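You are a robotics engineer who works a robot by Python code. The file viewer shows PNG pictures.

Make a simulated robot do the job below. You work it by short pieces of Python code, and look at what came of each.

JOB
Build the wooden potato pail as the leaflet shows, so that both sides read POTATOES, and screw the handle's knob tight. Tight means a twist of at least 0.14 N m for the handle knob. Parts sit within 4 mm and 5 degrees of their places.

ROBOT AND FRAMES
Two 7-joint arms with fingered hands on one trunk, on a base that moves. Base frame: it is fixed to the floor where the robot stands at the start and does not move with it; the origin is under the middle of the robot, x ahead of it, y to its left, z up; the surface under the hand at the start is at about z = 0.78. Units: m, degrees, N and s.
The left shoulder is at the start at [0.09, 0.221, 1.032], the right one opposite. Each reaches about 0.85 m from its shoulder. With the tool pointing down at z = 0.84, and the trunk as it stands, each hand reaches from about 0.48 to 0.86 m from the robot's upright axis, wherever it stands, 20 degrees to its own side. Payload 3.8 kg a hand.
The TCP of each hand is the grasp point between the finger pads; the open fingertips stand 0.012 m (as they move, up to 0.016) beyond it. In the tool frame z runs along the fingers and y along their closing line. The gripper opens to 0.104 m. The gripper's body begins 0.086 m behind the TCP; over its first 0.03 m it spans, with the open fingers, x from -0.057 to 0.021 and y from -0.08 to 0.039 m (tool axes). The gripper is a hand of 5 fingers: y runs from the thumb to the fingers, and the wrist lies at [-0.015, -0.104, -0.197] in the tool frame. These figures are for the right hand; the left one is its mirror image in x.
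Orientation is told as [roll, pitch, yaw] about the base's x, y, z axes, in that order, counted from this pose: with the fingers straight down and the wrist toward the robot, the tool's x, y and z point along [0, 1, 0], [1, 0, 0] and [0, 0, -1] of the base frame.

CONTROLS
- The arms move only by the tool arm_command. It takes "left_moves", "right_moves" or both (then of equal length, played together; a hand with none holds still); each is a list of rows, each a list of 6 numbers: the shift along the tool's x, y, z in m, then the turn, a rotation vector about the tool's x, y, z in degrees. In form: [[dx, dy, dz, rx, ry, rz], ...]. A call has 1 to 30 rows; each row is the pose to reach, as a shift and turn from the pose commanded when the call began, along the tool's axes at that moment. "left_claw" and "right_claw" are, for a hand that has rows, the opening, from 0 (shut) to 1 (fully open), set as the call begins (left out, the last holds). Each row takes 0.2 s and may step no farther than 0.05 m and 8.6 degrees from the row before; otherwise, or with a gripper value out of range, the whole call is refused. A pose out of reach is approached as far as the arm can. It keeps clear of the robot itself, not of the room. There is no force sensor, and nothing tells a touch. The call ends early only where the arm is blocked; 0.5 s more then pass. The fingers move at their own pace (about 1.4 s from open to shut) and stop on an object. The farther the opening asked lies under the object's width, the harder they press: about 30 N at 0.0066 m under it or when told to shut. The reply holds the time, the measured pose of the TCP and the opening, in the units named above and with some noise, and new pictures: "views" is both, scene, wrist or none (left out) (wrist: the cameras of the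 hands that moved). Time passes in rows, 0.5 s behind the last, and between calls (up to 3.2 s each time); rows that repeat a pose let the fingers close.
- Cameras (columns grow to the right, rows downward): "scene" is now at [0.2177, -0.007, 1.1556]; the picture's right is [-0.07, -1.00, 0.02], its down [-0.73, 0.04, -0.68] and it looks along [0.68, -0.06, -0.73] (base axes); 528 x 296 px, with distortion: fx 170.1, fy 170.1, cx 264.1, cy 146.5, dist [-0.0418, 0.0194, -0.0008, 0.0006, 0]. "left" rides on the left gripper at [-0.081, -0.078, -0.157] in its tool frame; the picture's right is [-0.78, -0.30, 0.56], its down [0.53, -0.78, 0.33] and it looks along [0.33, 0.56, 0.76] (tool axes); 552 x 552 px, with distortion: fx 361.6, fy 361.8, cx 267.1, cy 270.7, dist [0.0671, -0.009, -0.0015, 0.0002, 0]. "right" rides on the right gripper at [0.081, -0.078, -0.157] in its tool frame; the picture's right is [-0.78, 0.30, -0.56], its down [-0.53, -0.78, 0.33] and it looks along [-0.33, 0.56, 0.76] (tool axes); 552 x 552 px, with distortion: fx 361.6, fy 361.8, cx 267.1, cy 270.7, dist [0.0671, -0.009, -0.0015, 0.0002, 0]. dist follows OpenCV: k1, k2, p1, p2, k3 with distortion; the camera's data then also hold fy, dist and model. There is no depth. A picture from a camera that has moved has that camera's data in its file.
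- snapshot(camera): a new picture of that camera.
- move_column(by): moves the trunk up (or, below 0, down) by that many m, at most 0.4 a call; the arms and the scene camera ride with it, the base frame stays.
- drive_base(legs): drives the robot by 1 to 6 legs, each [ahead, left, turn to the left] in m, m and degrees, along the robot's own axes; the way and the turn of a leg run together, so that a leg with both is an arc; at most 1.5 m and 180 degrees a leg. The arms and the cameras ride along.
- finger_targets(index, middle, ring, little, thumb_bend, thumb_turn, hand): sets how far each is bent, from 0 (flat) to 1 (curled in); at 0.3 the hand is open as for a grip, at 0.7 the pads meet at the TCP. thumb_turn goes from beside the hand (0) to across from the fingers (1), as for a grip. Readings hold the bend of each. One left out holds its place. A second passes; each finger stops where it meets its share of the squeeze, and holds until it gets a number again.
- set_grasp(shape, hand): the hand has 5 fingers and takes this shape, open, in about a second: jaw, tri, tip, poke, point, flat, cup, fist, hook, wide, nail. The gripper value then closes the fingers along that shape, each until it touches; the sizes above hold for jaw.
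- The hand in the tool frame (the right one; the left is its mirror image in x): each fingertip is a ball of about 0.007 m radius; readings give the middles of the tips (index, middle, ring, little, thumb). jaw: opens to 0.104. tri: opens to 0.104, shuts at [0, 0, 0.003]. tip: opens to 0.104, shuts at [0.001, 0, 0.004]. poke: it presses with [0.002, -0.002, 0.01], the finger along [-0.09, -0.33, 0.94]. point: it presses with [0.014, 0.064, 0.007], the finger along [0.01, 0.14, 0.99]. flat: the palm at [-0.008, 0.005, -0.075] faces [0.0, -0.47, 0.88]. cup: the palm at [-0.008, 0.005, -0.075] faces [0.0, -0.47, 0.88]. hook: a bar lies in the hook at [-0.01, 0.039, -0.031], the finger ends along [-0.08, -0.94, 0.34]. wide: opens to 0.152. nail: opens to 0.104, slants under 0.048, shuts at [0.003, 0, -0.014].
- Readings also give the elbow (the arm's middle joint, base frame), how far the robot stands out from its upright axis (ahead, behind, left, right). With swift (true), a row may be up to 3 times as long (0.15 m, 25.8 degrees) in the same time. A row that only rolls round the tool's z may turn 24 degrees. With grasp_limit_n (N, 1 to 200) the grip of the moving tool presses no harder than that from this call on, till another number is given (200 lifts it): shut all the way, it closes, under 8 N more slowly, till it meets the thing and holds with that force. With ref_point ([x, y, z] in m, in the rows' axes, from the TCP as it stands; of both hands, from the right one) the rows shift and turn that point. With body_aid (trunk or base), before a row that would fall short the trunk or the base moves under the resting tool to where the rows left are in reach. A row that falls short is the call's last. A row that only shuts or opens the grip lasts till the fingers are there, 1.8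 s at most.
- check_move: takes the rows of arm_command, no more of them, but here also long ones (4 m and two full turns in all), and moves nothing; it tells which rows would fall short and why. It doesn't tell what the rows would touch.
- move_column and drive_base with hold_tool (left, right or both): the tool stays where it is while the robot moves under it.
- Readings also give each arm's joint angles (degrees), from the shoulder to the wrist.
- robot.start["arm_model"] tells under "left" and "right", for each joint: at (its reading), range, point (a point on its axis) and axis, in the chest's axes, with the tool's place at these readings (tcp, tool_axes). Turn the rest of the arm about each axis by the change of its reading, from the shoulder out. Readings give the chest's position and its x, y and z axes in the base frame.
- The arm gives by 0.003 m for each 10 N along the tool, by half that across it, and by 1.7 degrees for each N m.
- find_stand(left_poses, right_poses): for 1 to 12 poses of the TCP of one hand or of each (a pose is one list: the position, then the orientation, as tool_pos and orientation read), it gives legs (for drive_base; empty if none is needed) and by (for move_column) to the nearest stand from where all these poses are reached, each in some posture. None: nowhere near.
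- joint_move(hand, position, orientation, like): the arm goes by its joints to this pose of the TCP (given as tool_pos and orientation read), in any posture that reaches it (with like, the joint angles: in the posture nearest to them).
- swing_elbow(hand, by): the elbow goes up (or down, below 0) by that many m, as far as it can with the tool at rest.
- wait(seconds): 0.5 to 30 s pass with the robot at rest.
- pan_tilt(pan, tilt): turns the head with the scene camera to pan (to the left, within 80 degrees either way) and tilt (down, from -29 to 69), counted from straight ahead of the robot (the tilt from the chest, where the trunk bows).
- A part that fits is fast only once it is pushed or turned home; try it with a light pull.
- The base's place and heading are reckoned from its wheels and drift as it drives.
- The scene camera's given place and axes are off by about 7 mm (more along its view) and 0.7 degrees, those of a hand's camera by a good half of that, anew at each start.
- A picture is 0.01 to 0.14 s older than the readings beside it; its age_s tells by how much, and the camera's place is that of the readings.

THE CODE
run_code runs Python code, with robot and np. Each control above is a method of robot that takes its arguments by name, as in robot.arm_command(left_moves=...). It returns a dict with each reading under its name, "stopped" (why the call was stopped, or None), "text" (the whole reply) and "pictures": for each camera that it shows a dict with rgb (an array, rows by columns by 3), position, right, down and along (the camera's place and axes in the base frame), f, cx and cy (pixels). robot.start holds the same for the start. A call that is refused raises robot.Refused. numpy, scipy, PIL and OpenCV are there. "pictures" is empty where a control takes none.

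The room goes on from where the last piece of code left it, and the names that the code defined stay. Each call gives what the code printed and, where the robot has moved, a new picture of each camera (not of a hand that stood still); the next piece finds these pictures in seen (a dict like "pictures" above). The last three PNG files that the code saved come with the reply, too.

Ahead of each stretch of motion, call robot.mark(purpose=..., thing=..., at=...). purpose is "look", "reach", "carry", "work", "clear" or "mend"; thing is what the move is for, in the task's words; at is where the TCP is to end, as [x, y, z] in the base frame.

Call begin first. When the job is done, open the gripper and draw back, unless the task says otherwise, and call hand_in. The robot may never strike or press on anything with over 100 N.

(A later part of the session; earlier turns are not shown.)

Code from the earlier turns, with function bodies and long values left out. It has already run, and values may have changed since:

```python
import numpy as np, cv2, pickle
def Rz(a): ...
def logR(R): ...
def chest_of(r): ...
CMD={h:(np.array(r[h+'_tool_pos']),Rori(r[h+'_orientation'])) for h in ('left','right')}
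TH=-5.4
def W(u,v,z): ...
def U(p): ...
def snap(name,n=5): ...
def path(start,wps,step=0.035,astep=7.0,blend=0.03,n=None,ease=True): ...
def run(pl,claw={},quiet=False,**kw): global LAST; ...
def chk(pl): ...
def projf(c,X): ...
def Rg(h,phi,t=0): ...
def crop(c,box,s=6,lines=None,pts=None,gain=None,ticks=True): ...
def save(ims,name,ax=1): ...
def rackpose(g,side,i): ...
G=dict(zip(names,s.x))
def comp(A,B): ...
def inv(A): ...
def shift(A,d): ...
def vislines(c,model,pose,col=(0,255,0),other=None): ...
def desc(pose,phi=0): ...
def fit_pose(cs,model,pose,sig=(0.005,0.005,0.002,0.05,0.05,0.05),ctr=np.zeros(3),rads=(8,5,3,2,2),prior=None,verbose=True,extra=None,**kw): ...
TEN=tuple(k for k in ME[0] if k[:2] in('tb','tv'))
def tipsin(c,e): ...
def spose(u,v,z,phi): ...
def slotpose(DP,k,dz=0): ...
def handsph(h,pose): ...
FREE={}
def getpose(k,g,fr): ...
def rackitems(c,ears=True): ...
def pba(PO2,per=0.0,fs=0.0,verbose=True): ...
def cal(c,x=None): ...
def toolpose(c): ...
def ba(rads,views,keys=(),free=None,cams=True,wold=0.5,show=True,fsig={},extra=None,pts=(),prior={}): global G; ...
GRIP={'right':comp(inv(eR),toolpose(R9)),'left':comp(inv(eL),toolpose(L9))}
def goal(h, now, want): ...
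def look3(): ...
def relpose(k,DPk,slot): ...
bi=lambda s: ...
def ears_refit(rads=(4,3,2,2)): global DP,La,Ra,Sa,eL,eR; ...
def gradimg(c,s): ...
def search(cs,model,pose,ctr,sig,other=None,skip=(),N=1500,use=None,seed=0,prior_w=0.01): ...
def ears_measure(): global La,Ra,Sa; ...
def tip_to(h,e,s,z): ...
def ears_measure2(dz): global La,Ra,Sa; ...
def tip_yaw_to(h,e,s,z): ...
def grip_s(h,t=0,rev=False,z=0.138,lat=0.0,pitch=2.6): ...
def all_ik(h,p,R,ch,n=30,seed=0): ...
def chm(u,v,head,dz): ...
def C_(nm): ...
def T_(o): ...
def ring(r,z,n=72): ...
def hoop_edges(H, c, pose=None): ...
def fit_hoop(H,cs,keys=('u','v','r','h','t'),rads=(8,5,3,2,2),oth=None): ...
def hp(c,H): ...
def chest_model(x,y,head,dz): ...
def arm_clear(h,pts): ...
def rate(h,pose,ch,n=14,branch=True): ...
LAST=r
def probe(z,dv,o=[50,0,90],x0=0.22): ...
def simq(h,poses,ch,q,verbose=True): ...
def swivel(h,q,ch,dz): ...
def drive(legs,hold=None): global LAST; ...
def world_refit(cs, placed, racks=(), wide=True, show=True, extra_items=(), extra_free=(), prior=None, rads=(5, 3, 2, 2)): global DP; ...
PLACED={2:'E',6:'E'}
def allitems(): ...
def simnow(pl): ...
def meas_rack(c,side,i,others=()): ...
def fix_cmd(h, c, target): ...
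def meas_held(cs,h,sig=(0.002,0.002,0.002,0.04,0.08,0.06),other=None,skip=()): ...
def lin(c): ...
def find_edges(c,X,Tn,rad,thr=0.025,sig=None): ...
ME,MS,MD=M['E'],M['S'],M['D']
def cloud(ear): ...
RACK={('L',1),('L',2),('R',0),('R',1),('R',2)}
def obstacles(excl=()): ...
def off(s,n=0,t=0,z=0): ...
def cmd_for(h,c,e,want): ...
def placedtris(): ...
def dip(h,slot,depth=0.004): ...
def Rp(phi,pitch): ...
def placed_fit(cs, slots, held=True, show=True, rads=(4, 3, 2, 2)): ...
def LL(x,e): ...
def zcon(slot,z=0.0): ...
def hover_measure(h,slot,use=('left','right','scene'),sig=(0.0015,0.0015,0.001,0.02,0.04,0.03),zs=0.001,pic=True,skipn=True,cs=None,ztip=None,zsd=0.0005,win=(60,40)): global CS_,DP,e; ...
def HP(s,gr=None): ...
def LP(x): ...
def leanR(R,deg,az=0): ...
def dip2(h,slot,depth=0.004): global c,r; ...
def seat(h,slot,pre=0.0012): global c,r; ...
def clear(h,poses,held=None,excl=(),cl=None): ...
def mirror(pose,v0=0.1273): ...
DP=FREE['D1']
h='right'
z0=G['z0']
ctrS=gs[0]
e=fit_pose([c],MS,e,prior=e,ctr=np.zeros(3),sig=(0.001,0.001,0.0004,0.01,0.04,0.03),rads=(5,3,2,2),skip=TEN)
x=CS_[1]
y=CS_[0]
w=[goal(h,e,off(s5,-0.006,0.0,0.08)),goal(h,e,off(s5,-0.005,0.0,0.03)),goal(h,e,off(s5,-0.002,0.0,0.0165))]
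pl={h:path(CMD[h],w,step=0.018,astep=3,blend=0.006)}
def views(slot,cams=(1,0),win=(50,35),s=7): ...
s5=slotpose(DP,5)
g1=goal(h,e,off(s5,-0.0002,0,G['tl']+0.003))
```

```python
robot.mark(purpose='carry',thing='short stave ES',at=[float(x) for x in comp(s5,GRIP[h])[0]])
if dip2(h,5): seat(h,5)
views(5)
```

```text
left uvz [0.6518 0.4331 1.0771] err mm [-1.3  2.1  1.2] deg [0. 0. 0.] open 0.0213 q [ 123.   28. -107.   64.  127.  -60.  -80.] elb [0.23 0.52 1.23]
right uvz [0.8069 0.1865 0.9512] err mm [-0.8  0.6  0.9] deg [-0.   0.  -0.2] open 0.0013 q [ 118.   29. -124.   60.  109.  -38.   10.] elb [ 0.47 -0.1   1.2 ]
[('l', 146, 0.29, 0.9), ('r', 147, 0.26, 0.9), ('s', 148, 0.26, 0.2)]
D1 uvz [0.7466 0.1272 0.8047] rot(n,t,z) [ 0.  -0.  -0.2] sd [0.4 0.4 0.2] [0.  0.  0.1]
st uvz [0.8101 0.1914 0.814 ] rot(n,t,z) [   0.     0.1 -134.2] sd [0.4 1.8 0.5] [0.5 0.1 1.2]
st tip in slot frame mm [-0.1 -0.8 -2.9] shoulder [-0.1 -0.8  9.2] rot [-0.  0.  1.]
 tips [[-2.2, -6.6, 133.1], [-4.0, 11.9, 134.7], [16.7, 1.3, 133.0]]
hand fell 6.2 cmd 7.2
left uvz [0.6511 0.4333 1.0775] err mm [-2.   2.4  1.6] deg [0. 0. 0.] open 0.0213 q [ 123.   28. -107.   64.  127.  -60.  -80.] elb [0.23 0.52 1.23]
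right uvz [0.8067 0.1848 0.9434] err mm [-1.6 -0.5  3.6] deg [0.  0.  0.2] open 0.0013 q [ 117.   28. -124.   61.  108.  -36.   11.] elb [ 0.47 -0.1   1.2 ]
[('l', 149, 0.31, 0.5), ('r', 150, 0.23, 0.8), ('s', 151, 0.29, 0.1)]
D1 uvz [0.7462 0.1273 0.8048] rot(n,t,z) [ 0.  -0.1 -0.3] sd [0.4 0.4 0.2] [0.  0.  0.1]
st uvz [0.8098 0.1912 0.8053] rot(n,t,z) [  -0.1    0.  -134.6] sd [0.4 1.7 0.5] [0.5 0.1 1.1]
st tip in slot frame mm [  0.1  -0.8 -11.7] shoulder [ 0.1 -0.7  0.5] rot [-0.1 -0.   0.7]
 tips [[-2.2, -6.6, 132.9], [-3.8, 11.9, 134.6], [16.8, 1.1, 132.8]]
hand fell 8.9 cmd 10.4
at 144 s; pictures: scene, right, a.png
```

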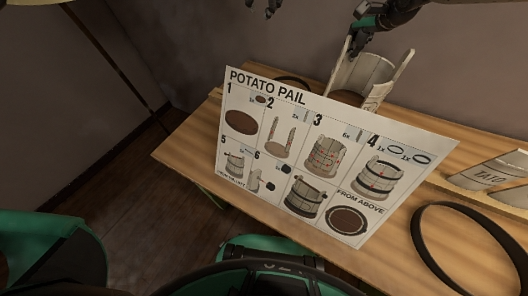

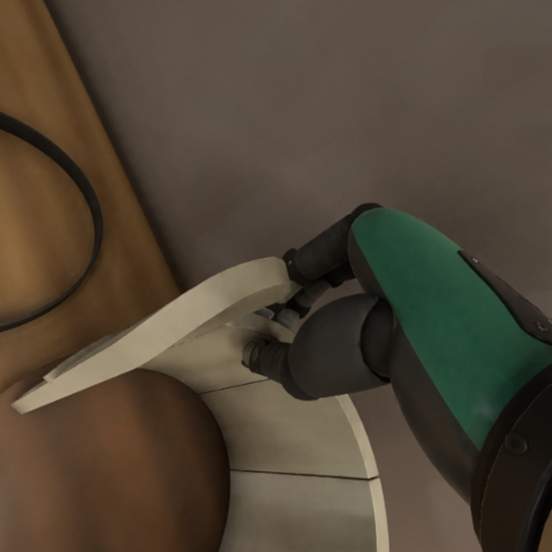

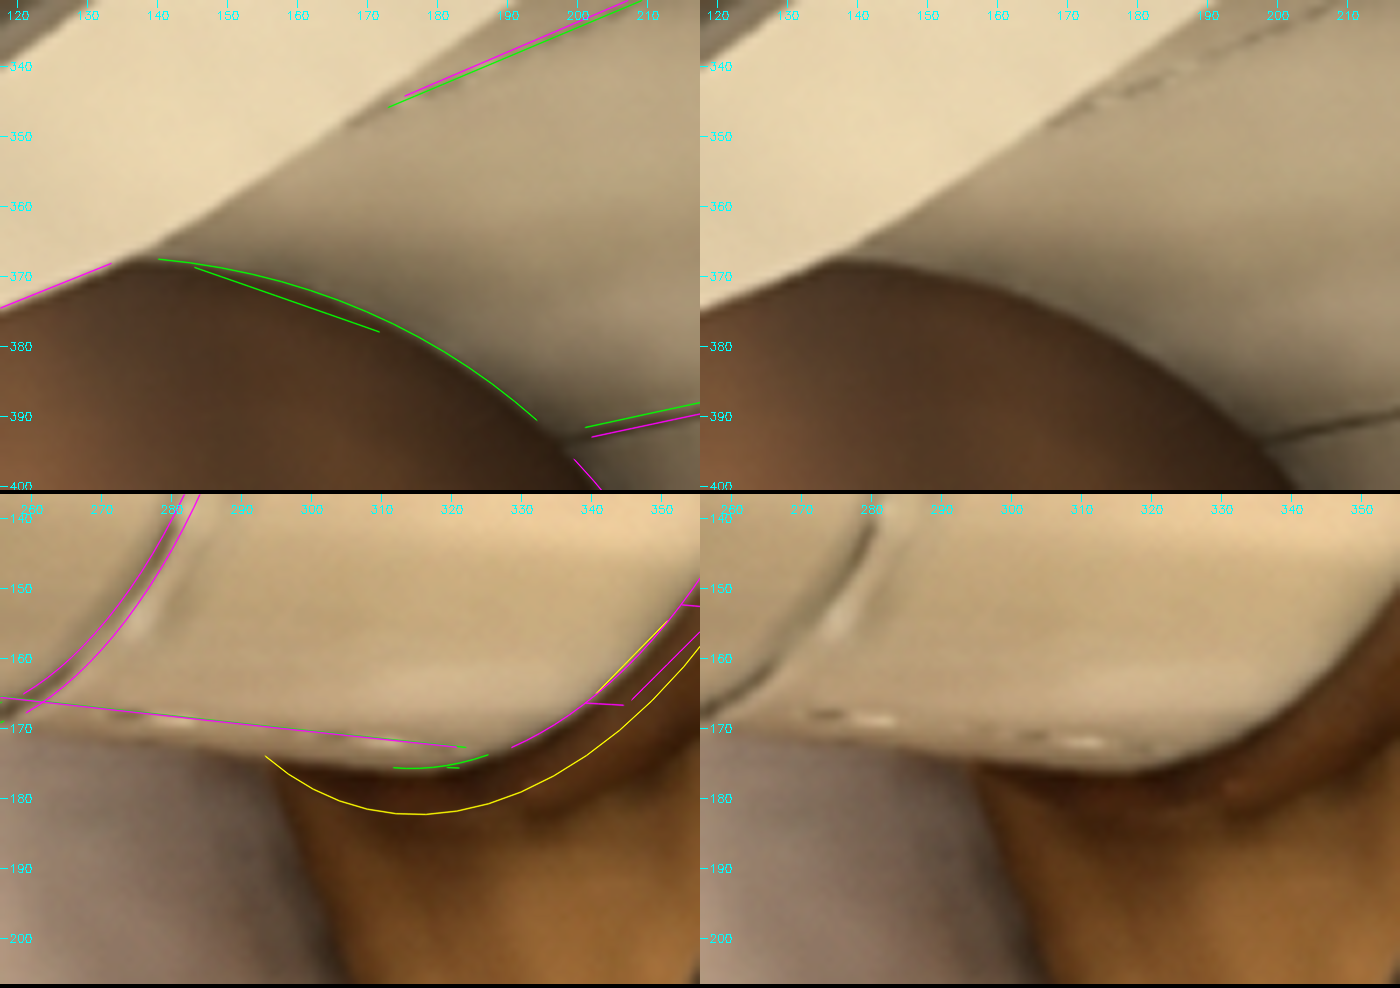

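```python
PLACED[5]='S'
gs=grip_s('right',0,False,pitch=1.5);e0=rackpose(G,'R',2);pk=shift(comp(e0,gs),Rz(TH)@[0.001,0,-0.001])
g=CMD[h];a0=shift(g,[0,0,0.002])
w=[shift(g,Rz(TH)@[-0.002,0,0.04]),(W(0.775,0.14,1.06),g[1]),(W(0.71,0.04,1.08),Rg(h,25)),(W(0.60,-0.28,1.02),pk[1]),shift(pk,[0,0,0.04]),pk]
pl={h:[g,a0]+path(a0,w,blend=0.022)}
q=simnow(pl)[h];RACK.discard(('R',2));clear(h,pl[h],excl=(5,))
s7=slotpose(DP,7)
w2=[HP(off(e0,0,0,0.035)),HP(spose(0.63,-0.28,z0+0.055,0)),HP(spose(0.63,-0.13,z0+0.06,0)),HP(spose(0.595,0.0,z0+0.06,-8)),HP(spose(0.60,0.12,z0+0.055,-25)),HP(off(s7,-0.02,-0.022,0.036)),HP(off(s7,-0.004,-0.007,0.02)),HP(off(s7,-0.002,-0.004,0.017))]
p2=path(pk,w2,blend=0.02);simq(h,p2,chest_of(LAST),q);clear(h,p2,gs)
def hh(a,b): return round(float(min((np.linalg.norm(handsph('right',x)[0][:,None]-handsph('left',y)[0][None],axis=2)-handsph('right',x)[1][:,None]-handsph('left',y)[1][None]).min() for x,y in zip(a,b if isinstance(b,list) else [b]*len(a)))),3)
print('hand-hand',hh(p2,CMD['left']))
robot.mark(purpose='clear',thing='short stave ES',at=[float(x) for x in w[1][0]])
r=run({h:pl[h][:2]},claw={h:0.21})
cs=[snap('left',6),snap('right',6),snap('scene',6)]
placed_fit(cs,[1,2,3,4,5,6],held=False)
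x=cal(cs[1]);tp=tipsin(x,slotpose(DP,5));print((tp*1e3).round(1).tolist())
save([crop(x,(0,200,402,552),2.5,LP(x))],'a.png')
```

```text
right 24 err 0.0002 q [163, 133, -120, 115, 58, -90, 4] elbow [ 0.21 -0.32  0.96] arm clr (0.1, 0) hand clr (0.177, 15) margin (0, 1, 15)
 hand mm [16, 17, 18, 22, 22, 41, 61, 45, 38, 42, 48, 66, 89, 118, 125, 101, 83, 75, 66, 61, 52, 44, 41, 41] wall 0.008
right 20 err 0.0001 q [128, 13, -131, 75, 96, -85, 118] elbow [ 0.45 -0.03  1.26] arm clr (0.121, 12) hand clr (0.093, 11) margin (0, 1, 3)
 hand mm [41, 44, 47, 46, 49, 47, 56, 78, 101, 110, 91, 78, 68, 57, 56, 52, 54, 37, 23, 18] wall 0.148
 part mm [19, 15, 30, 38, 40, 38, 41, 51, 70, 97, 86, 69, 50, 44, 56, 55, 53, 33, 15, 5]
hand-hand 0.059
left uvz [0.6517 0.4331 1.0771] err mm [-1.4  2.1  1.2] deg [0. 0. 0.] open 0.0213 q [ 123.   28. -107.   64.  127.  -60.  -80.] elb [0.23 0.52 1.23]
right uvz [0.8082 0.1852 0.9436] err mm [-0.1 -0.2  1.8] deg [0.  0.  0.2] open 0.0212 q [ 117.   28. -124.   60.  108.  -37.   11.] elb [ 0.47 -0.1   1.2 ]
p1 tip in slot frame mm [ -0.3  -0.3 -12. ] shoulder [-0.3 -0.3  0.1] rot [-0.1 -0.  -0.9]
p2 tip in slot frame mm [ -0.1  -0.4 -11.6] shoulder [-0.1 -0.4  0.5] rot [ 0.  -0.2  1.8]
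p3 tip in slot frame mm [ -0.5  -0.1 -11.8] shoulder [-0.5 -0.1  0.3] rot [ 0.  -0.1 -0.1]
p4 tip in slot frame mm [ -0.4   0.8 -11.1] shoulder [-0.4  0.9  1. ] rot [-0.   0.1 -1.1]
p5 tip in slot frame mm [ -0.5   0.9 -11. ] shoulder [-0.4  0.9  1.2] rot [-0.2  0.2 -0.9]
p6 tip in slot frame mm [ -0.    0.  -11.2] shoulder [-0.  0.  1.] rot [ 0.1  0.  -0.2]
[[-15.2, -2.6, 134.8], [-12.5, 13.6, 135.6], [22.9, -0.8, 134.4]]
at 146 s; pictures: scene, right, a.png
```

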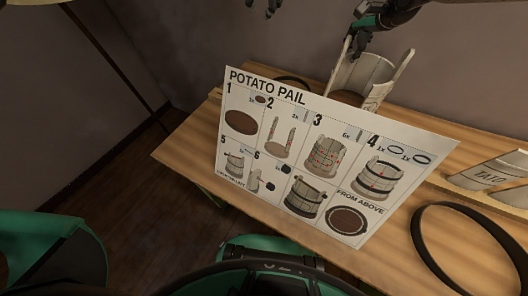

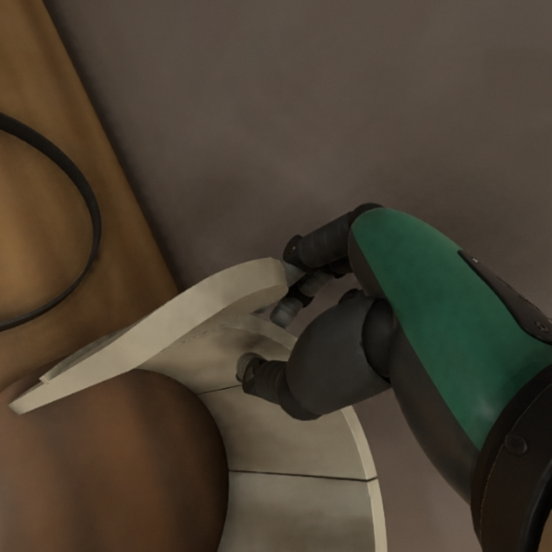

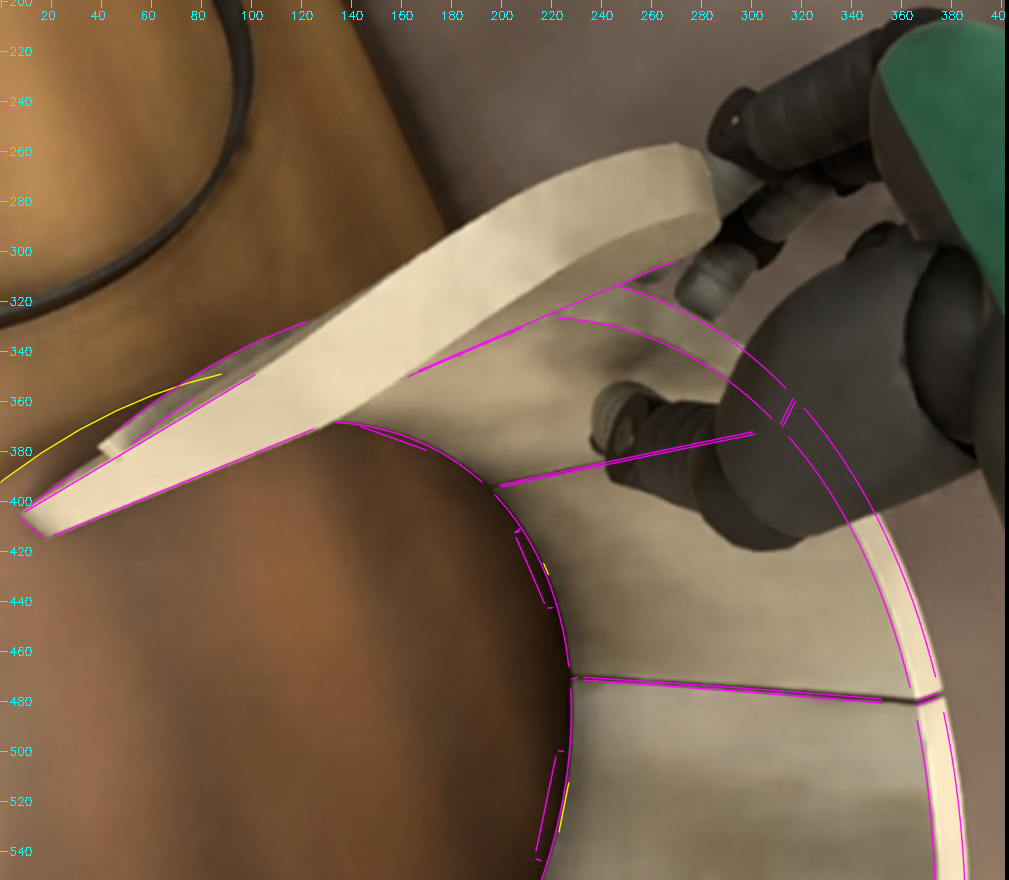

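```python
w=[shift(g,Rz(TH)@[-0.002,0,0.04]),(W(0.775,0.14,1.06),g[1]),(W(0.71,0.04,1.075),Rg(h,25)),(W(0.61,-0.275,1.0),pk[1]),shift(pk,[0,0,0.035]),pk]
pl={h:path(CMD[h],w,blend=0.022)};q=simnow(pl)[h];clear(h,pl[h],excl=(5,));chk(pl)
robot.mark(purpose='reach',thing='short stave PO',at=[float(x) for x in pk[0]])
r=run(pl,claw={h:0.24})
c=snap(h);e=meas_rack(c,'R',2,others=())
print(desc(e),desc(rackpose(G,'R',2)))
print('tips',(tipsin(c,e)*1e3).round(1).tolist())
print('grip now',(comp(inv(e),toolpose(c))[0]*1e3).round(1),'want',(gs[0]*1e3).round(1))
save([crop(c,(0,200,402,552),2.5,vislines(c,MS,e))],'a.png')
```

```text
right 21 err 0.0002 q [162, 133, -119, 115, 58, -90, 4] elbow [ 0.2  -0.32  0.96] arm clr (0.108, 0) hand clr (0.169, 12) margin (0, 1, 13)
 hand mm [18, 22, 23, 43, 58, 41, 34, 39, 47, 67, 94, 125, 106, 81, 65, 56, 44, 41, 42, 41, 41] wall 0.009
every row is in reach
left uvz [0.6518 0.4331 1.0769] err mm [-1.3  2.1  1. ] deg [0. 0. 0.] open 0.0213 q [ 123.   28. -107.   64.  127.  -60.  -80.] elb [0.23 0.53 1.23]
right uvz [ 0.5825 -0.31    0.9419] err mm [0.5 0.6 1.8] deg [ 0.1 -0.1  0.1] open 0.0254 q [ 141.  126. -110.  115.   68.  -78.   10.] elb [ 0.18 -0.35  1.02]
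[('r', 155, 0.22, 0.1)]
st uvz [ 0.5747 -0.3107  0.8032] rot(n,t,z) [ 0.  -0.1 -0. ] sd [0.7 0.7 0.5] [0.1 0.1 0.3]
uvz [ 0.5747 -0.3107  0.8032] rot(n,t,z) [ 0.  -0.1 -0. ] uvz [ 0.5746 -0.3105  0.8031] rot(n,t,z) [ 0.   0.  -0.3]
tips [[28.4, 7.4, 133.6], [27.8, -8.9, 133.1], [-11.2, -0.1, 135.2]]
grip now [  7.9   0.1 138.2] want [  6.4   0.  138. ]
at 151 s; pictures: scene, right, a.png
```

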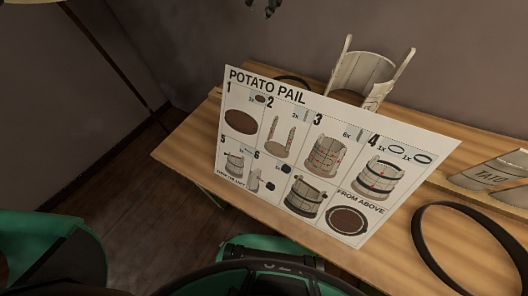

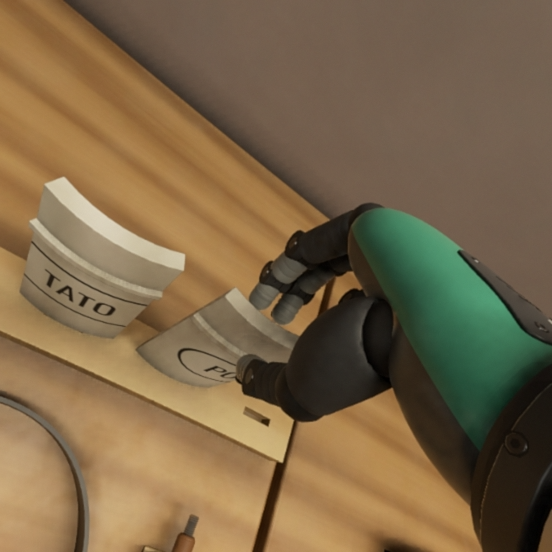

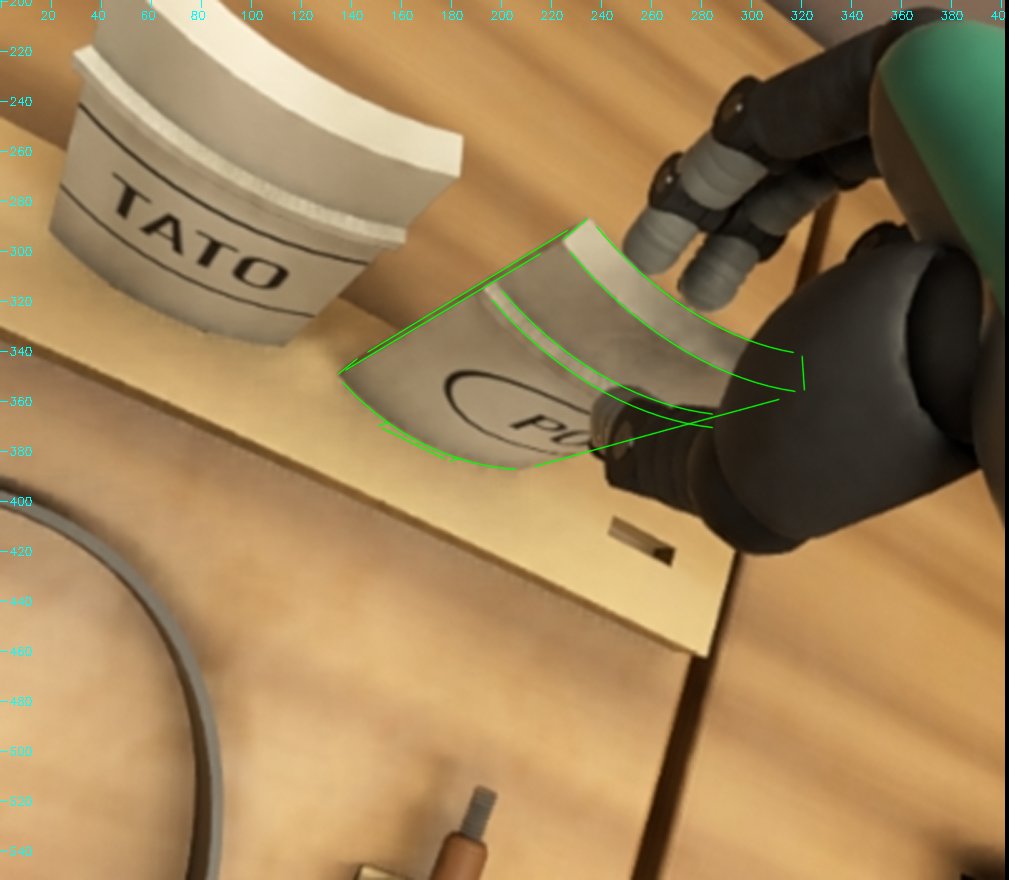

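```python
def close_rack(h,d):
    global c,e,r,ctrS
    g=shift(CMD[h],Rz(TH)@np.array(d))
    r=run({h:[g]*4},claw={h:0},grasp_limit_n=12)
    c=snap(h);GRIP[h]=gs;ctrS=gs[0]
    e=fit_pose([c],MS,e,prior=e,ctr=np.zeros(3),sig=(0.001,0.001,0.0004,0.01,0.04,0.03),rads=(5,3,2,2),skip=TEN)
    print(desc(e));print('tips',(tipsin(c,e)*1e3).round(1).tolist())
    GRIP[h]=comp(inv(e),toolpose(c));print((GRIP[h][0]*1e3).round(1),np.degrees(logR(gs[1].T@GRIP[h][1])).round(1))
    return r[h+'_opening']<0.008 and np.abs(GRIP[h][0]-gs[0]).max()<0.004
if close_rack(h,[-0.0015,0,-0.0005]):
    gr=(GRIP[h][0]*[0,1,1]+gs[0]*[1,0,0],gs[1]);s7=slotpose(DP,7)
    l0=[shift(CMD[h],[0,0,z]) for z in (0.005,0.013)]
    w2=[shift(CMD[h],[0,0,0.035])]+[HP(x,gr) for x in (spose(0.635,-0.295,z0+0.055,0),spose(0.635,-0.13,z0+0.06,0),spose(0.59,0.0,z0+0.06,-8),spose(0.60,0.12,z0+0.055,-25),off(s7,-0.02,-0.024,0.036),off(s7,-0.004,-0.008,0.021),off(s7,-0.002,-0.005,0.017))]
    pl={h:l0+path(l0[-1],w2,blend=0.02)};simnow(pl);clear(h,pl[h],gr)
    robot.mark(purpose='carry',thing='short stave PO',at=[float(x) for x in w2[-1][0]])
    r=run(pl)
    c=hover_measure(h,7,skipn=False,pic=False,sig=(0.002,0.002,0.001,0.03,0.06,0.05));views(7)
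```

```text
left uvz [0.6515 0.4329 1.0772] err mm [-1.6  2.   1.3] deg [0. 0. 0.] open 0.0213 q [ 123.   28. -107.   64.  127.  -60.  -80.] elb [0.23 0.53 1.23]
right uvz [ 0.5818 -0.3121  0.9419] err mm [ 1.3 -1.6  2.3] deg [ 0.1 -0.1  0.1] open 0.0065 q [ 141.  127. -110.  116.   68.  -78.   10.] elb [ 0.17 -0.36  1.02]
 fit dx mm [-0.7 -1.1  0. ] deg [ 0.01 -1.03 -0.59] sd [0.3 0.3 0.4] [0.16 0.13 0.39] [(126, 0.23)]
uvz [ 0.574  -0.3118  0.8032] rot(n,t,z) [ 0.  -1.1 -0.6]
tips [[18.2, 8.0, 133.6], [18.9, -8.3, 132.8], [-5.6, -0.8, 135.3]]
[  8.5  -0.2 137.3] [ 1.  -0.  -0.5]
right 22 err 0.0001 q [120, 18, -116, 75, 82, -94, 118] elbow [ 0.47 -0.05  1.22] arm clr (0.105, 21) hand clr (0.088, 13) margin (17, 4, 12)
 hand mm [41, 41, 43, 51, 58, 49, 52, 49, 59, 80, 101, 110, 93, 82, 71, 58, 56, 52, 53, 39, 25, 19] wall 0.149
 part mm [18, 18, 18, 24, 45, 43, 45, 42, 46, 55, 71, 97, 88, 73, 53, 46, 56, 55, 53, 34, 16, 6]
left uvz [0.6518 0.4331 1.0771] err mm [-1.3  2.1  1.2] deg [0. 0. 0.] open 0.0213 q [ 123.   29. -106.   64.  126.  -61.  -79.] elb [0.23 0.53 1.23]
right uvz [0.6821 0.1845 0.962 ] err mm [ 0.1 -0.   3. ] deg [-0.1  0.1 -0. ] open 0.0055 q [ 120.   19. -115.   76.   82.  -94.  118.] elb [ 0.46 -0.05  1.22]
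[('l', 157, 0.31, 1.0), ('r', 158, 0.28, 0.5), ('s', 159, 0.35, 0.3)]
D1 uvz [0.7462 0.1268 0.8048] rot(n,t,z) [ 0.  -0.1 -0.6] sd [0.4 0.4 0.2] [0.  0.  0.1]
st uvz [0.68   0.1892 0.8233] rot(n,t,z) [  0.7  -1.3 -48. ] sd [0.4 0.4 0.3] [0.1 0.1 0.2]
st tip in slot frame mm [-0.4 -3.4  6.4] shoulder [-0.6 -3.5 18.5] rot [ 0.6 -1.3 -2.5]
 tips [[15.9, 7.6, 132.0], [16.4, -8.9, 134.3], [-3.3, -0.7, 134.2]]
at 157 s; pictures: scene, right, a.png
```

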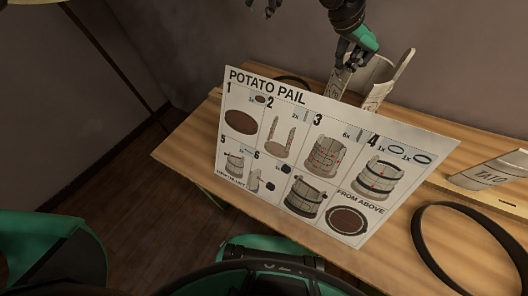

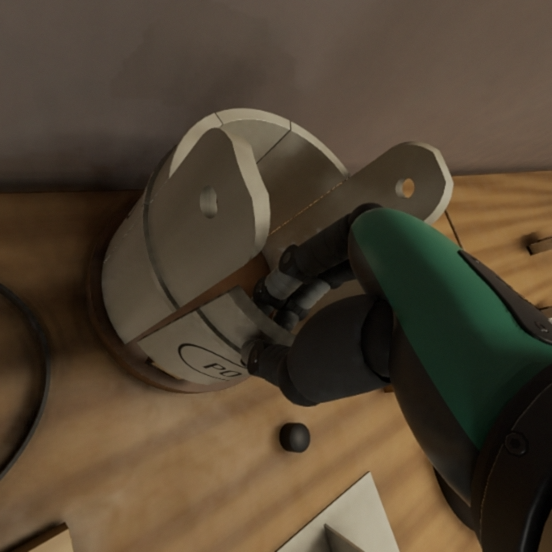

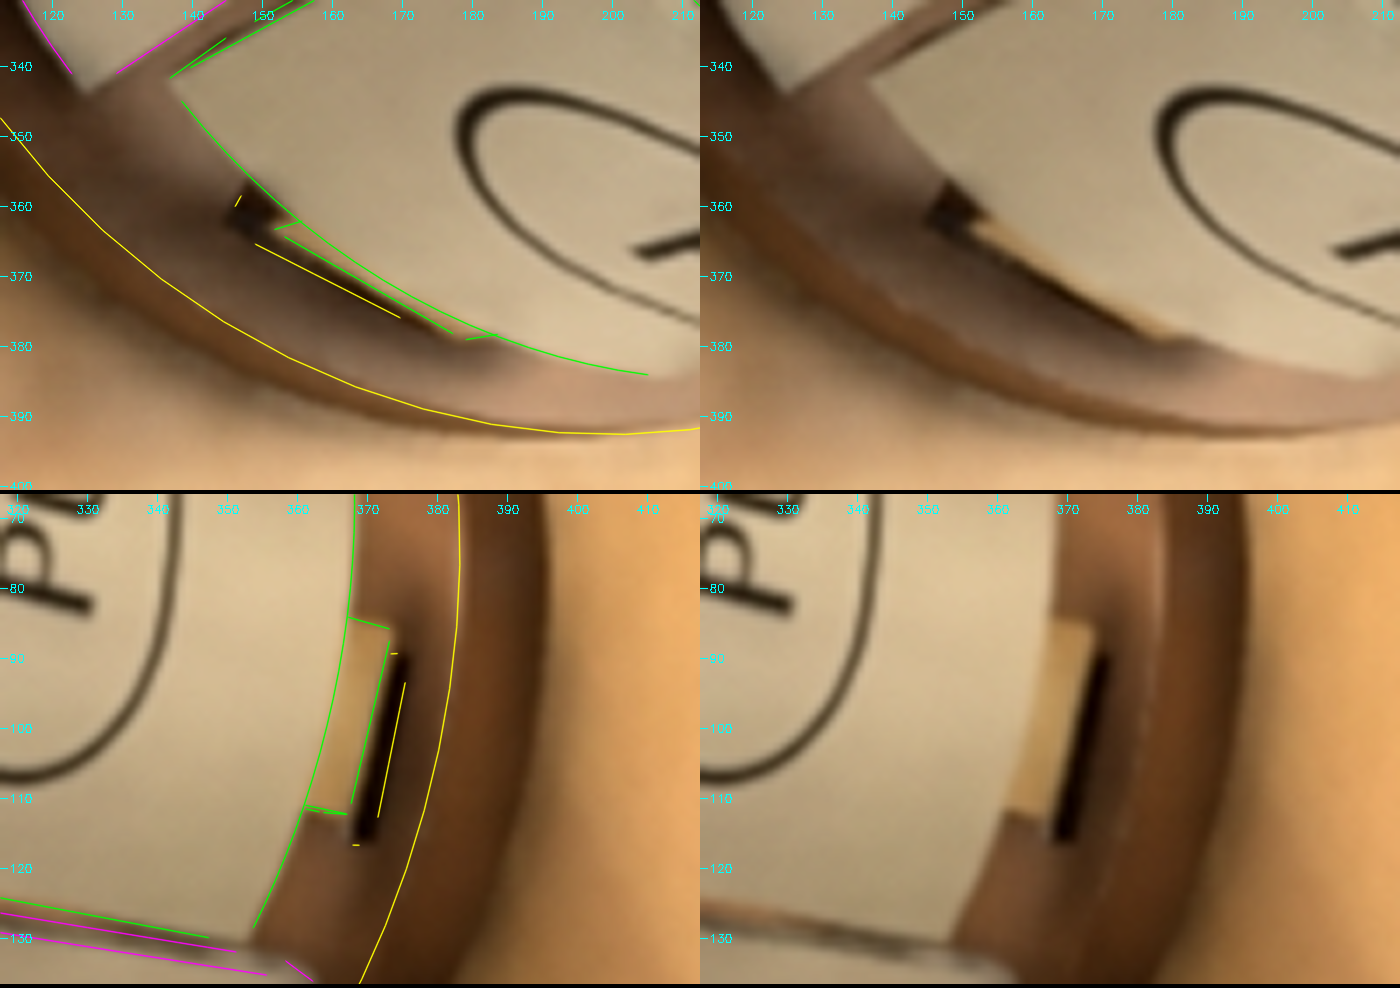

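```python
s7=slotpose(DP,7)
g0=goal(h,e,off(s7,-0.0005,-0.002,G['tl']+0.0045));g1=goal(h,e,off(s7,0,-0.0002,G['tl']+0.003))
robot.mark(purpose='carry',thing='short stave PO',at=[float(x) for x in comp(s7,GRIP[h])[0]])
r=run({h:[g0,g1]})
c=hover_measure(h,7,pic=False)
def tipin(slot): s=slotpose(DP,slot);return s[1].T@(e[0]+e[1]@[0,0,-G['tl']]-s[0]),np.degrees(logR(s[1].T@e[1]))
tp,ro=tipin(7)
if np.abs(tp[:2]).max()<0.0015 and np.abs(ro).max()<1.5 and tp[2]>0.001:
    if dip2(h,7): seat(h,7)
views(7)
```

```text
left uvz [0.6517 0.4332 1.077 ] err mm [-1.4  2.2  1.1] deg [0. 0. 0.] open 0.0213 q [ 123.   29. -106.   64.  126.  -61.  -79.] elb [0.23 0.53 1.23]
right uvz [0.6868 0.1858 0.9572] err mm [-1.5  0.3  1.7] deg [-0.   0.2  0.1] open 0.0054 q [ 119.   19. -115.   74.   82.  -93.  114.] elb [ 0.47 -0.05  1.21]
[('l', 160, 0.32, 0.9), ('r', 161, 0.23, 0.9), ('s', 162, 0.3, 0.3)]
D1 uvz [0.7462 0.1271 0.8049] rot(n,t,z) [ 0.  -0.1 -0.4] sd [0.4 0.4 0.2] [0.  0.  0.1]
st uvz [0.682  0.1905 0.8192] rot(n,t,z) [ -0.   -0.1 -45.5] sd [0.4 0.4 0.3] [0.1 0.1 0.3]
st tip in slot frame mm [ 0.  -1.3  2.2] shoulder [-0.  -1.2 14.4] rot [-0.1 -0.1 -0.1]
 tips [[15.9, 7.8, 132.1], [16.5, -8.8, 134.4], [-3.3, -0.6, 134.4]]
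left uvz [0.6518 0.4331 1.0774] err mm [-1.3  2.1  1.5] deg [0. 0. 0.] open 0.0213 q [ 123.   29. -106.   64.  126.  -61.  -79.] elb [0.23 0.53 1.23]
right uvz [0.6891 0.1861 0.9502] err mm [-0.   0.1  1. ] deg [-0.2  0.2  0.1] open 0.0055 q [ 118.   19. -116.   74.   82.  -92.  114.] elb [ 0.47 -0.05  1.22]
[('l', 163, 0.35, 1.0), ('r', 164, 0.24, 0.9), ('s', 165, 0.3, 0.6)]
D1 uvz [0.7461 0.1271 0.8049] rot(n,t,z) [ 0.  -0.1 -0.5] sd [0.4 0.4 0.2] [0.  0.  0.1]
st uvz [0.683  0.1915 0.8129] rot(n,t,z) [ -0.   0. -46.] sd [0.4 0.5 0.3] [0.1 0.1 0.3]
st tip in slot frame mm [ 0.1  0.1 -4.1] shoulder [0.1 0.1 8. ] rot [-0.1  0.  -0.4]
 tips [[15.9, 7.4, 132.2], [16.6, -9.1, 134.6], [-3.3, -1.1, 134.4]]
hand fell 6.2 cmd 6.3
left uvz [0.6516 0.4331 1.0771] err mm [-1.5  2.2  1.2] deg [0. 0. 0.] open 0.0213 q [ 123.   29. -106.   64.  126.  -61.  -79.] elb [0.23 0.52 1.23]
right uvz [0.6876 0.1859 0.9416] err mm [-1.4 -0.1  1.6] deg [-0.2  0.1  0.2] open 0.0061 q [ 118.   19. -116.   74.   81.  -91.  115.] elb [ 0.47 -0.05  1.21]
[('l', 166, 0.36, 1.0), ('r', 167, 0.22, 1.1), ('s', 168, 0.28, 0.3)]
D1 uvz [0.7467 0.1267 0.8048] rot(n,t,z) [ 0.  -0.1 -0.5] sd [0.4 0.4 0.2] [0.  0.  0.1]
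st uvz [0.6834 0.1909 0.8045] rot(n,t,z) [  0.1  -0.1 -45.2] sd [0.4 0.5 0.4] [0.1 0.1 0.3]
st tip in slot frame mm [  0.1  -0.1 -12.4] shoulder [ 0.1 -0.1 -0.3] rot [ 0.1 -0.   0.3]
 tips [[16.0, 7.8, 131.9], [16.6, -8.7, 134.3], [-3.2, -0.6, 134.1]]
hand fell 8.7 cmd 9.2
at 160 s; pictures: scene, right, a.png
```

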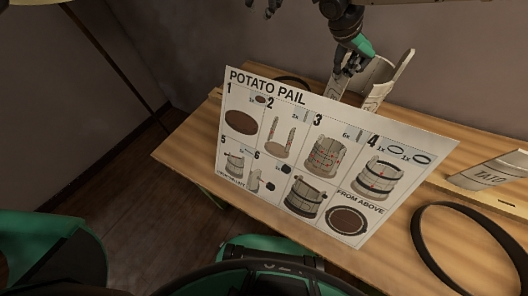

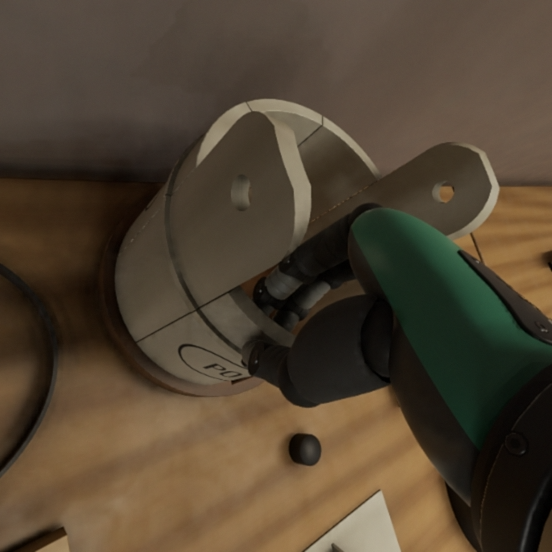

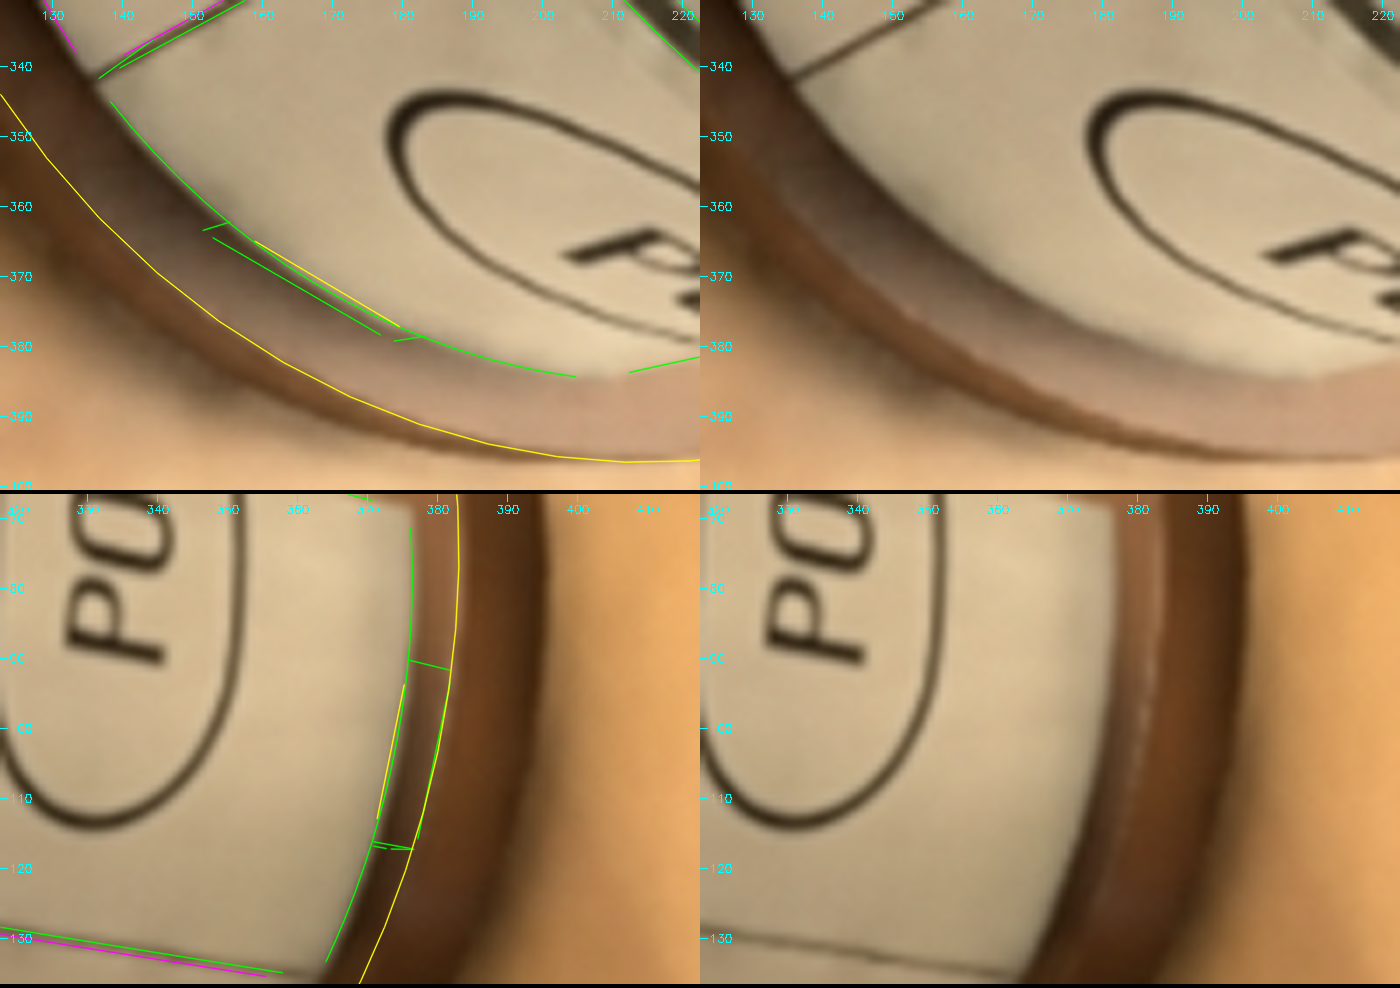

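```python
PLACED[7]='S'
gs=grip_s('right',0,False,pitch=1.0);e0=rackpose(G,'R',1);pk=shift(comp(e0,gs),Rz(TH)@[-0.0008,0,-0.0015])
g=CMD[h];a0=shift(g,[0,0,0.001])
w=[shift(g,[0,0,0.045]),(W(0.645,0.14,1.015),Rg(h,-35)),(W(0.61,0.0,1.02),Rg(h,-12)),(W(0.59,-0.195,1.0),pk[1]),shift(pk,[0,0,0.035]),pk]
pl={h:[g,a0]+path(a0,w,blend=0.022)}
q=simnow(pl)[h];RACK.discard(('R',1));T_=RACK;clear(h,pl[h],excl=(7,))
robot.mark(purpose='clear',thing='short stave PO',at=[float(x) for x in w[0][0]])
r=run({h:pl[h][:2]},claw={h:0.21})
cs=[snap('left',6),snap('right',6),snap('scene',6)]
placed_fit(cs,[1,2,3,4,5,6,7],held=False)
x=cal(cs[1]);tp=tipsin(x,slotpose(DP,7));print((tp*1e3).round(1).tolist())
if np.abs(np.degrees(logR(slotpose(DP,7)[1].T@FREE['p7'][1])))[:2].max()<1 and tp[:2,0].min()>0.0195 and tp[2,0]<-0.0065:
    robot.mark(purpose='reach',thing='short stave TATO',at=[float(x) for x in pk[0]])
    r=run({h:pl[h][2:]})
    c=snap(h);e=meas_rack(c,'R',1,others=())
    print(desc(e),desc(rackpose(G,'R',1)))
    print('tips',(tipsin(c,e)*1e3).round(1).tolist())
    print('grip now',(comp(inv(e),toolpose(c))[0]*1e3).round(1),'want',(gs[0]*1e3).round(1))
    save([crop(c,(0,200,402,552),2.5,vislines(c,MS,e))],'a.png')
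```

```text
right 19 err 0.0001 q [143, 123, -119, 127, 61, -79, 27] elbow [ 0.2  -0.36  1.02] arm clr (0.094, 0) hand clr (0.099, 10) margin (15, 4, 11)
 hand mm [9, 9, 13, 21, 48, 59, 56, 59, 65, 81, 101, 125, 153, 182, 211, 241, 263, 266, 265] wall 0.14
left uvz [0.6517 0.4332 1.0771] err mm [-1.4  2.2  1.2] deg [0. 0. 0.] open 0.0213 q [ 123.   29. -106.   64.  126.  -61.  -79.] elb [0.23 0.52 1.23]
right uvz [0.6878 0.1861 0.9417] err mm [-1.1  0.   0.7] deg [-0.2  0.1  0.2] open 0.0207 q [ 118.   19. -116.   74.   81.  -91.  114.] elb [ 0.47 -0.05  1.21]
p1 tip in slot frame mm [ -0.1  -0.4 -11.9] shoulder [-0.1 -0.4  0.2] rot [ 0.   0.  -0.6]
p2 tip in slot frame mm [ -0.1   0.3 -12.1] shoulder [-0.2  0.2  0. ] rot [ 0.4 -0.2  1. ]
p3 tip in slot frame mm [  0.   -0.  -11.7] shoulder [-0.   0.   0.5] rot [-0.2 -0.1 -0.3]
p4 tip in slot frame mm [ -0.1  -0.  -11.9] shoulder [-0.1 -0.1  0.2] rot [ 0.2 -0.1  0.4]
p5 tip in slot frame mm [ -0.1   0.6 -11.5] shoulder [-0.1  0.8  0.6] rot [-0.6 -0.  -1.2]
p6 tip in slot frame mm [  0.3  -1.6 -12. ] shoulder [ 0.3 -1.4  0.1] rot [-0.5 -0.   0.7]
p7 tip in slot frame mm [  0.5  -0.4 -12.3] shoulder [ 0.5 -0.4 -0.2] rot [ 0.  -0.   0.7]
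[[26.0, 10.1, 132.3], [26.7, -7.9, 131.7], [-11.0, -1.2, 134.8]]
left uvz [0.6517 0.433  1.0772] err mm [-1.4  2.   1.3] deg [0. 0. 0.] open 0.0213 q [ 123.   29. -106.   64.  126.  -61.  -79.] elb [0.23 0.53 1.23]
right uvz [ 0.5795 -0.2203  0.94  ] err mm [-1.1  0.3  0.4] deg [ 0.3 -0.   0.1] open 0.0207 q [ 142.  123. -117.  128.   62.  -79.   27.] elb [ 0.19 -0.36  1.02]
[('r', 172, 0.21, 0.1)]
st uvz [ 0.5751 -0.2203  0.8031] rot(n,t,z) [-0.  -0.1 -0.1] sd [0.7 0.7 0.5] [0.1 0.1 0.3]
uvz [ 0.5751 -0.2203  0.8031] rot(n,t,z) [-0.  -0.1 -0.1] uvz [ 0.575  -0.2206  0.8031] rot(n,t,z) [ 0.   0.  -0.3]
tips [[24.1, 10.1, 132.9], [23.6, -7.9, 132.0], [-13.6, 1.1, 134.1]]
grip now [  5.8   1.3 136.9] want [  6.4   0.  138. ]
at 166 s; pictures: scene, right, a.png
```

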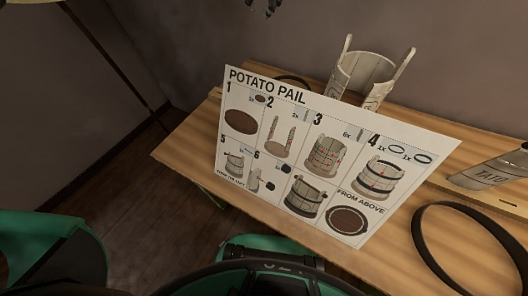

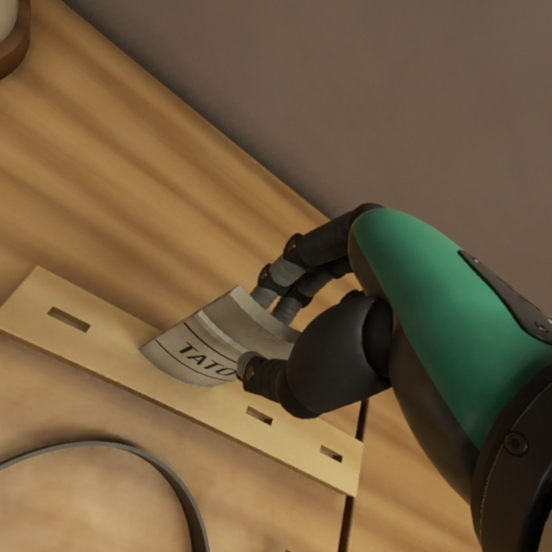

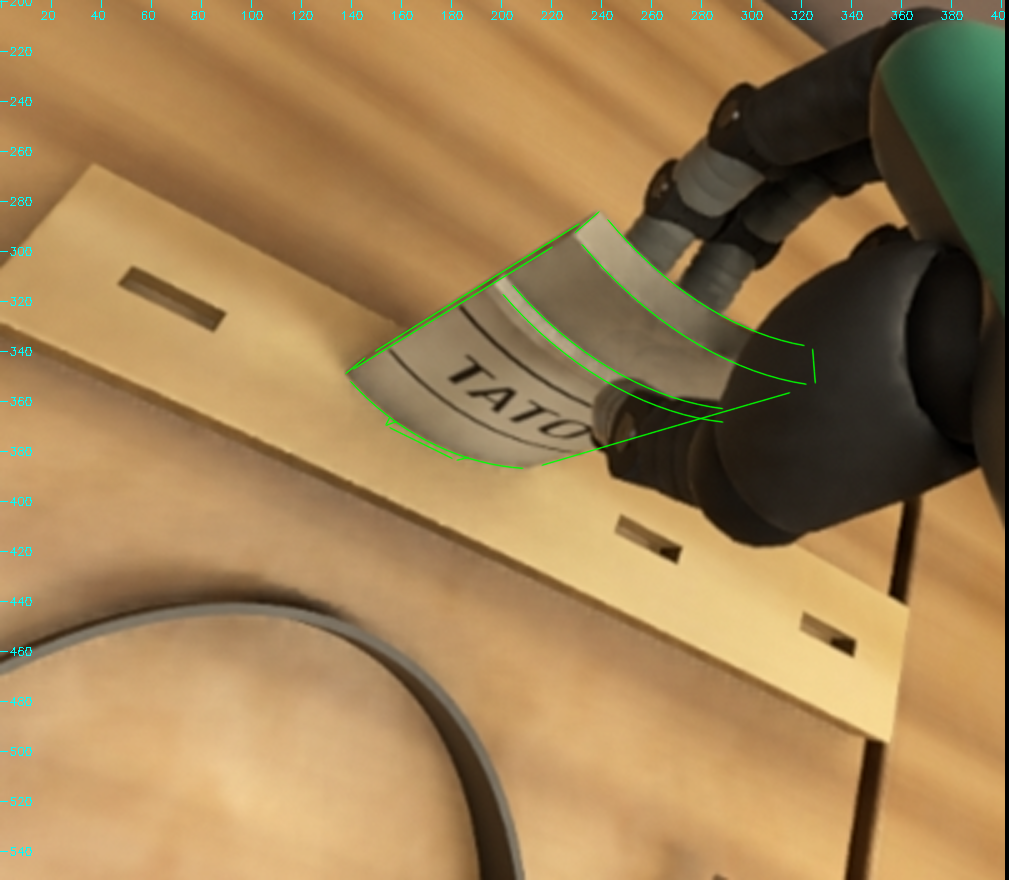

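```python
if close_rack(h,[0.0005,-0.0008,0.0]):
    gr=(GRIP[h][0]*[0,1,1]+gs[0]*[1,0,0],gs[1]);s0=slotpose(DP,0)
    l0=[shift(CMD[h],[0,0,z]) for z in (0.005,0.013)]
    w2=[shift(CMD[h],[0,0,0.035])]+[HP(x,gr) for x in (spose(0.585,-0.14,z0+0.055,0),spose(0.598,0.04,z0+0.055,0),off(s0,-0.04,-0.004,0.04),off(s0,-0.011,0,0.017))]
    pl={h:l0+path(l0[-1],w2,blend=0.02)};simnow(pl);clear(h,pl[h],gr)
    robot.mark(purpose='carry',thing='short stave TATO',at=[float(x) for x in w2[-1][0]])
    r=run(pl)
    c=hover_measure(h,0,skipn=False,pic=False,sig=(0.002,0.002,0.001,0.03,0.06,0.05));views(0)
```

```text
left uvz [0.6516 0.4329 1.0772] err mm [-1.5  2.   1.3] deg [0. 0. 0.] open 0.0213 q [ 123.   29. -106.   64.  126.  -61.  -79.] elb [0.23 0.53 1.23]
right uvz [ 0.5799 -0.2204  0.9411] err mm [-1.2  1.1  1.5] deg [ 0.3 -0.1  0.1] open 0.0034 q [ 142.  123. -117.  127.   62.  -79.   27.] elb [ 0.19 -0.36  1.02]
 fit dx mm [ 0.1 -0.8  0.1] deg [ 0.2  -0.49 -0.87] sd [0.2 0.3 0.4] [0.17 0.13 0.36] [(124, 0.29)]
uvz [ 0.5752 -0.2211  0.8032] rot(n,t,z) [ 0.2 -0.6 -0.9]
tips [[16.3, 9.4, 133.3], [17.0, -7.9, 133.0], [-3.3, 0.9, 135.7]]
[  7.6   0.8 137.5] [ 0.4 -0.  -0.7]
right 16 err 0.0001 q [130, 45, -122, 108, 71, -70, 87] elbow [ 0.44 -0.19  1.23] arm clr (0.108, 15) hand clr (0.09, 8) margin (13, 4, 6)
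 hand mm [266, 266, 265, 241, 211, 181, 152, 124, 99, 79, 68, 54, 43, 35, 22, 17] wall 0.175
 part mm [261, 261, 260, 236, 208, 179, 152, 125, 101, 79, 60, 48, 47, 31, 14, 6]
left uvz [0.6515 0.4331 1.0774] err mm [-1.6  2.2  1.5] deg [0. 0. 0.] open 0.0213 q [ 123.   29. -106.   64.  126.  -61.  -79.] elb [0.23 0.53 1.23]
right uvz [0.652  0.1298 0.9611] err mm [0.3 1.5 1.9] deg [-0.1 -0.1 -0.1] open 0.0033 q [ 128.   46. -119.  108.   70.  -72.   87.] elb [ 0.45 -0.19  1.22]
[('l', 174, 0.3, 1.0), ('r', 175, 0.39, 1.5), ('s', 176, 0.44, 0.3)]
D1 uvz [0.7458 0.1273 0.8048] rot(n,t,z) [ 0.  -0.1 -0.8] sd [0.4 0.4 0.2] [0.  0.  0.1]
st uvz [0.6438 0.1291 0.8243] rot(n,t,z) [-0.   0.1 -1.5] sd [0.4 0.4 0.4] [0.1 0.1 0.2]
st tip in slot frame mm [-11.8   0.4   7.5] shoulder [-11.8   0.4  19.6] rot [-0.1  0.2 -0.8]
 tips [[16.5, 9.6, 132.8], [17.3, -7.8, 132.5], [-3.1, 0.9, 134.9]]
at 171 s; pictures: scene, right, a.png
```

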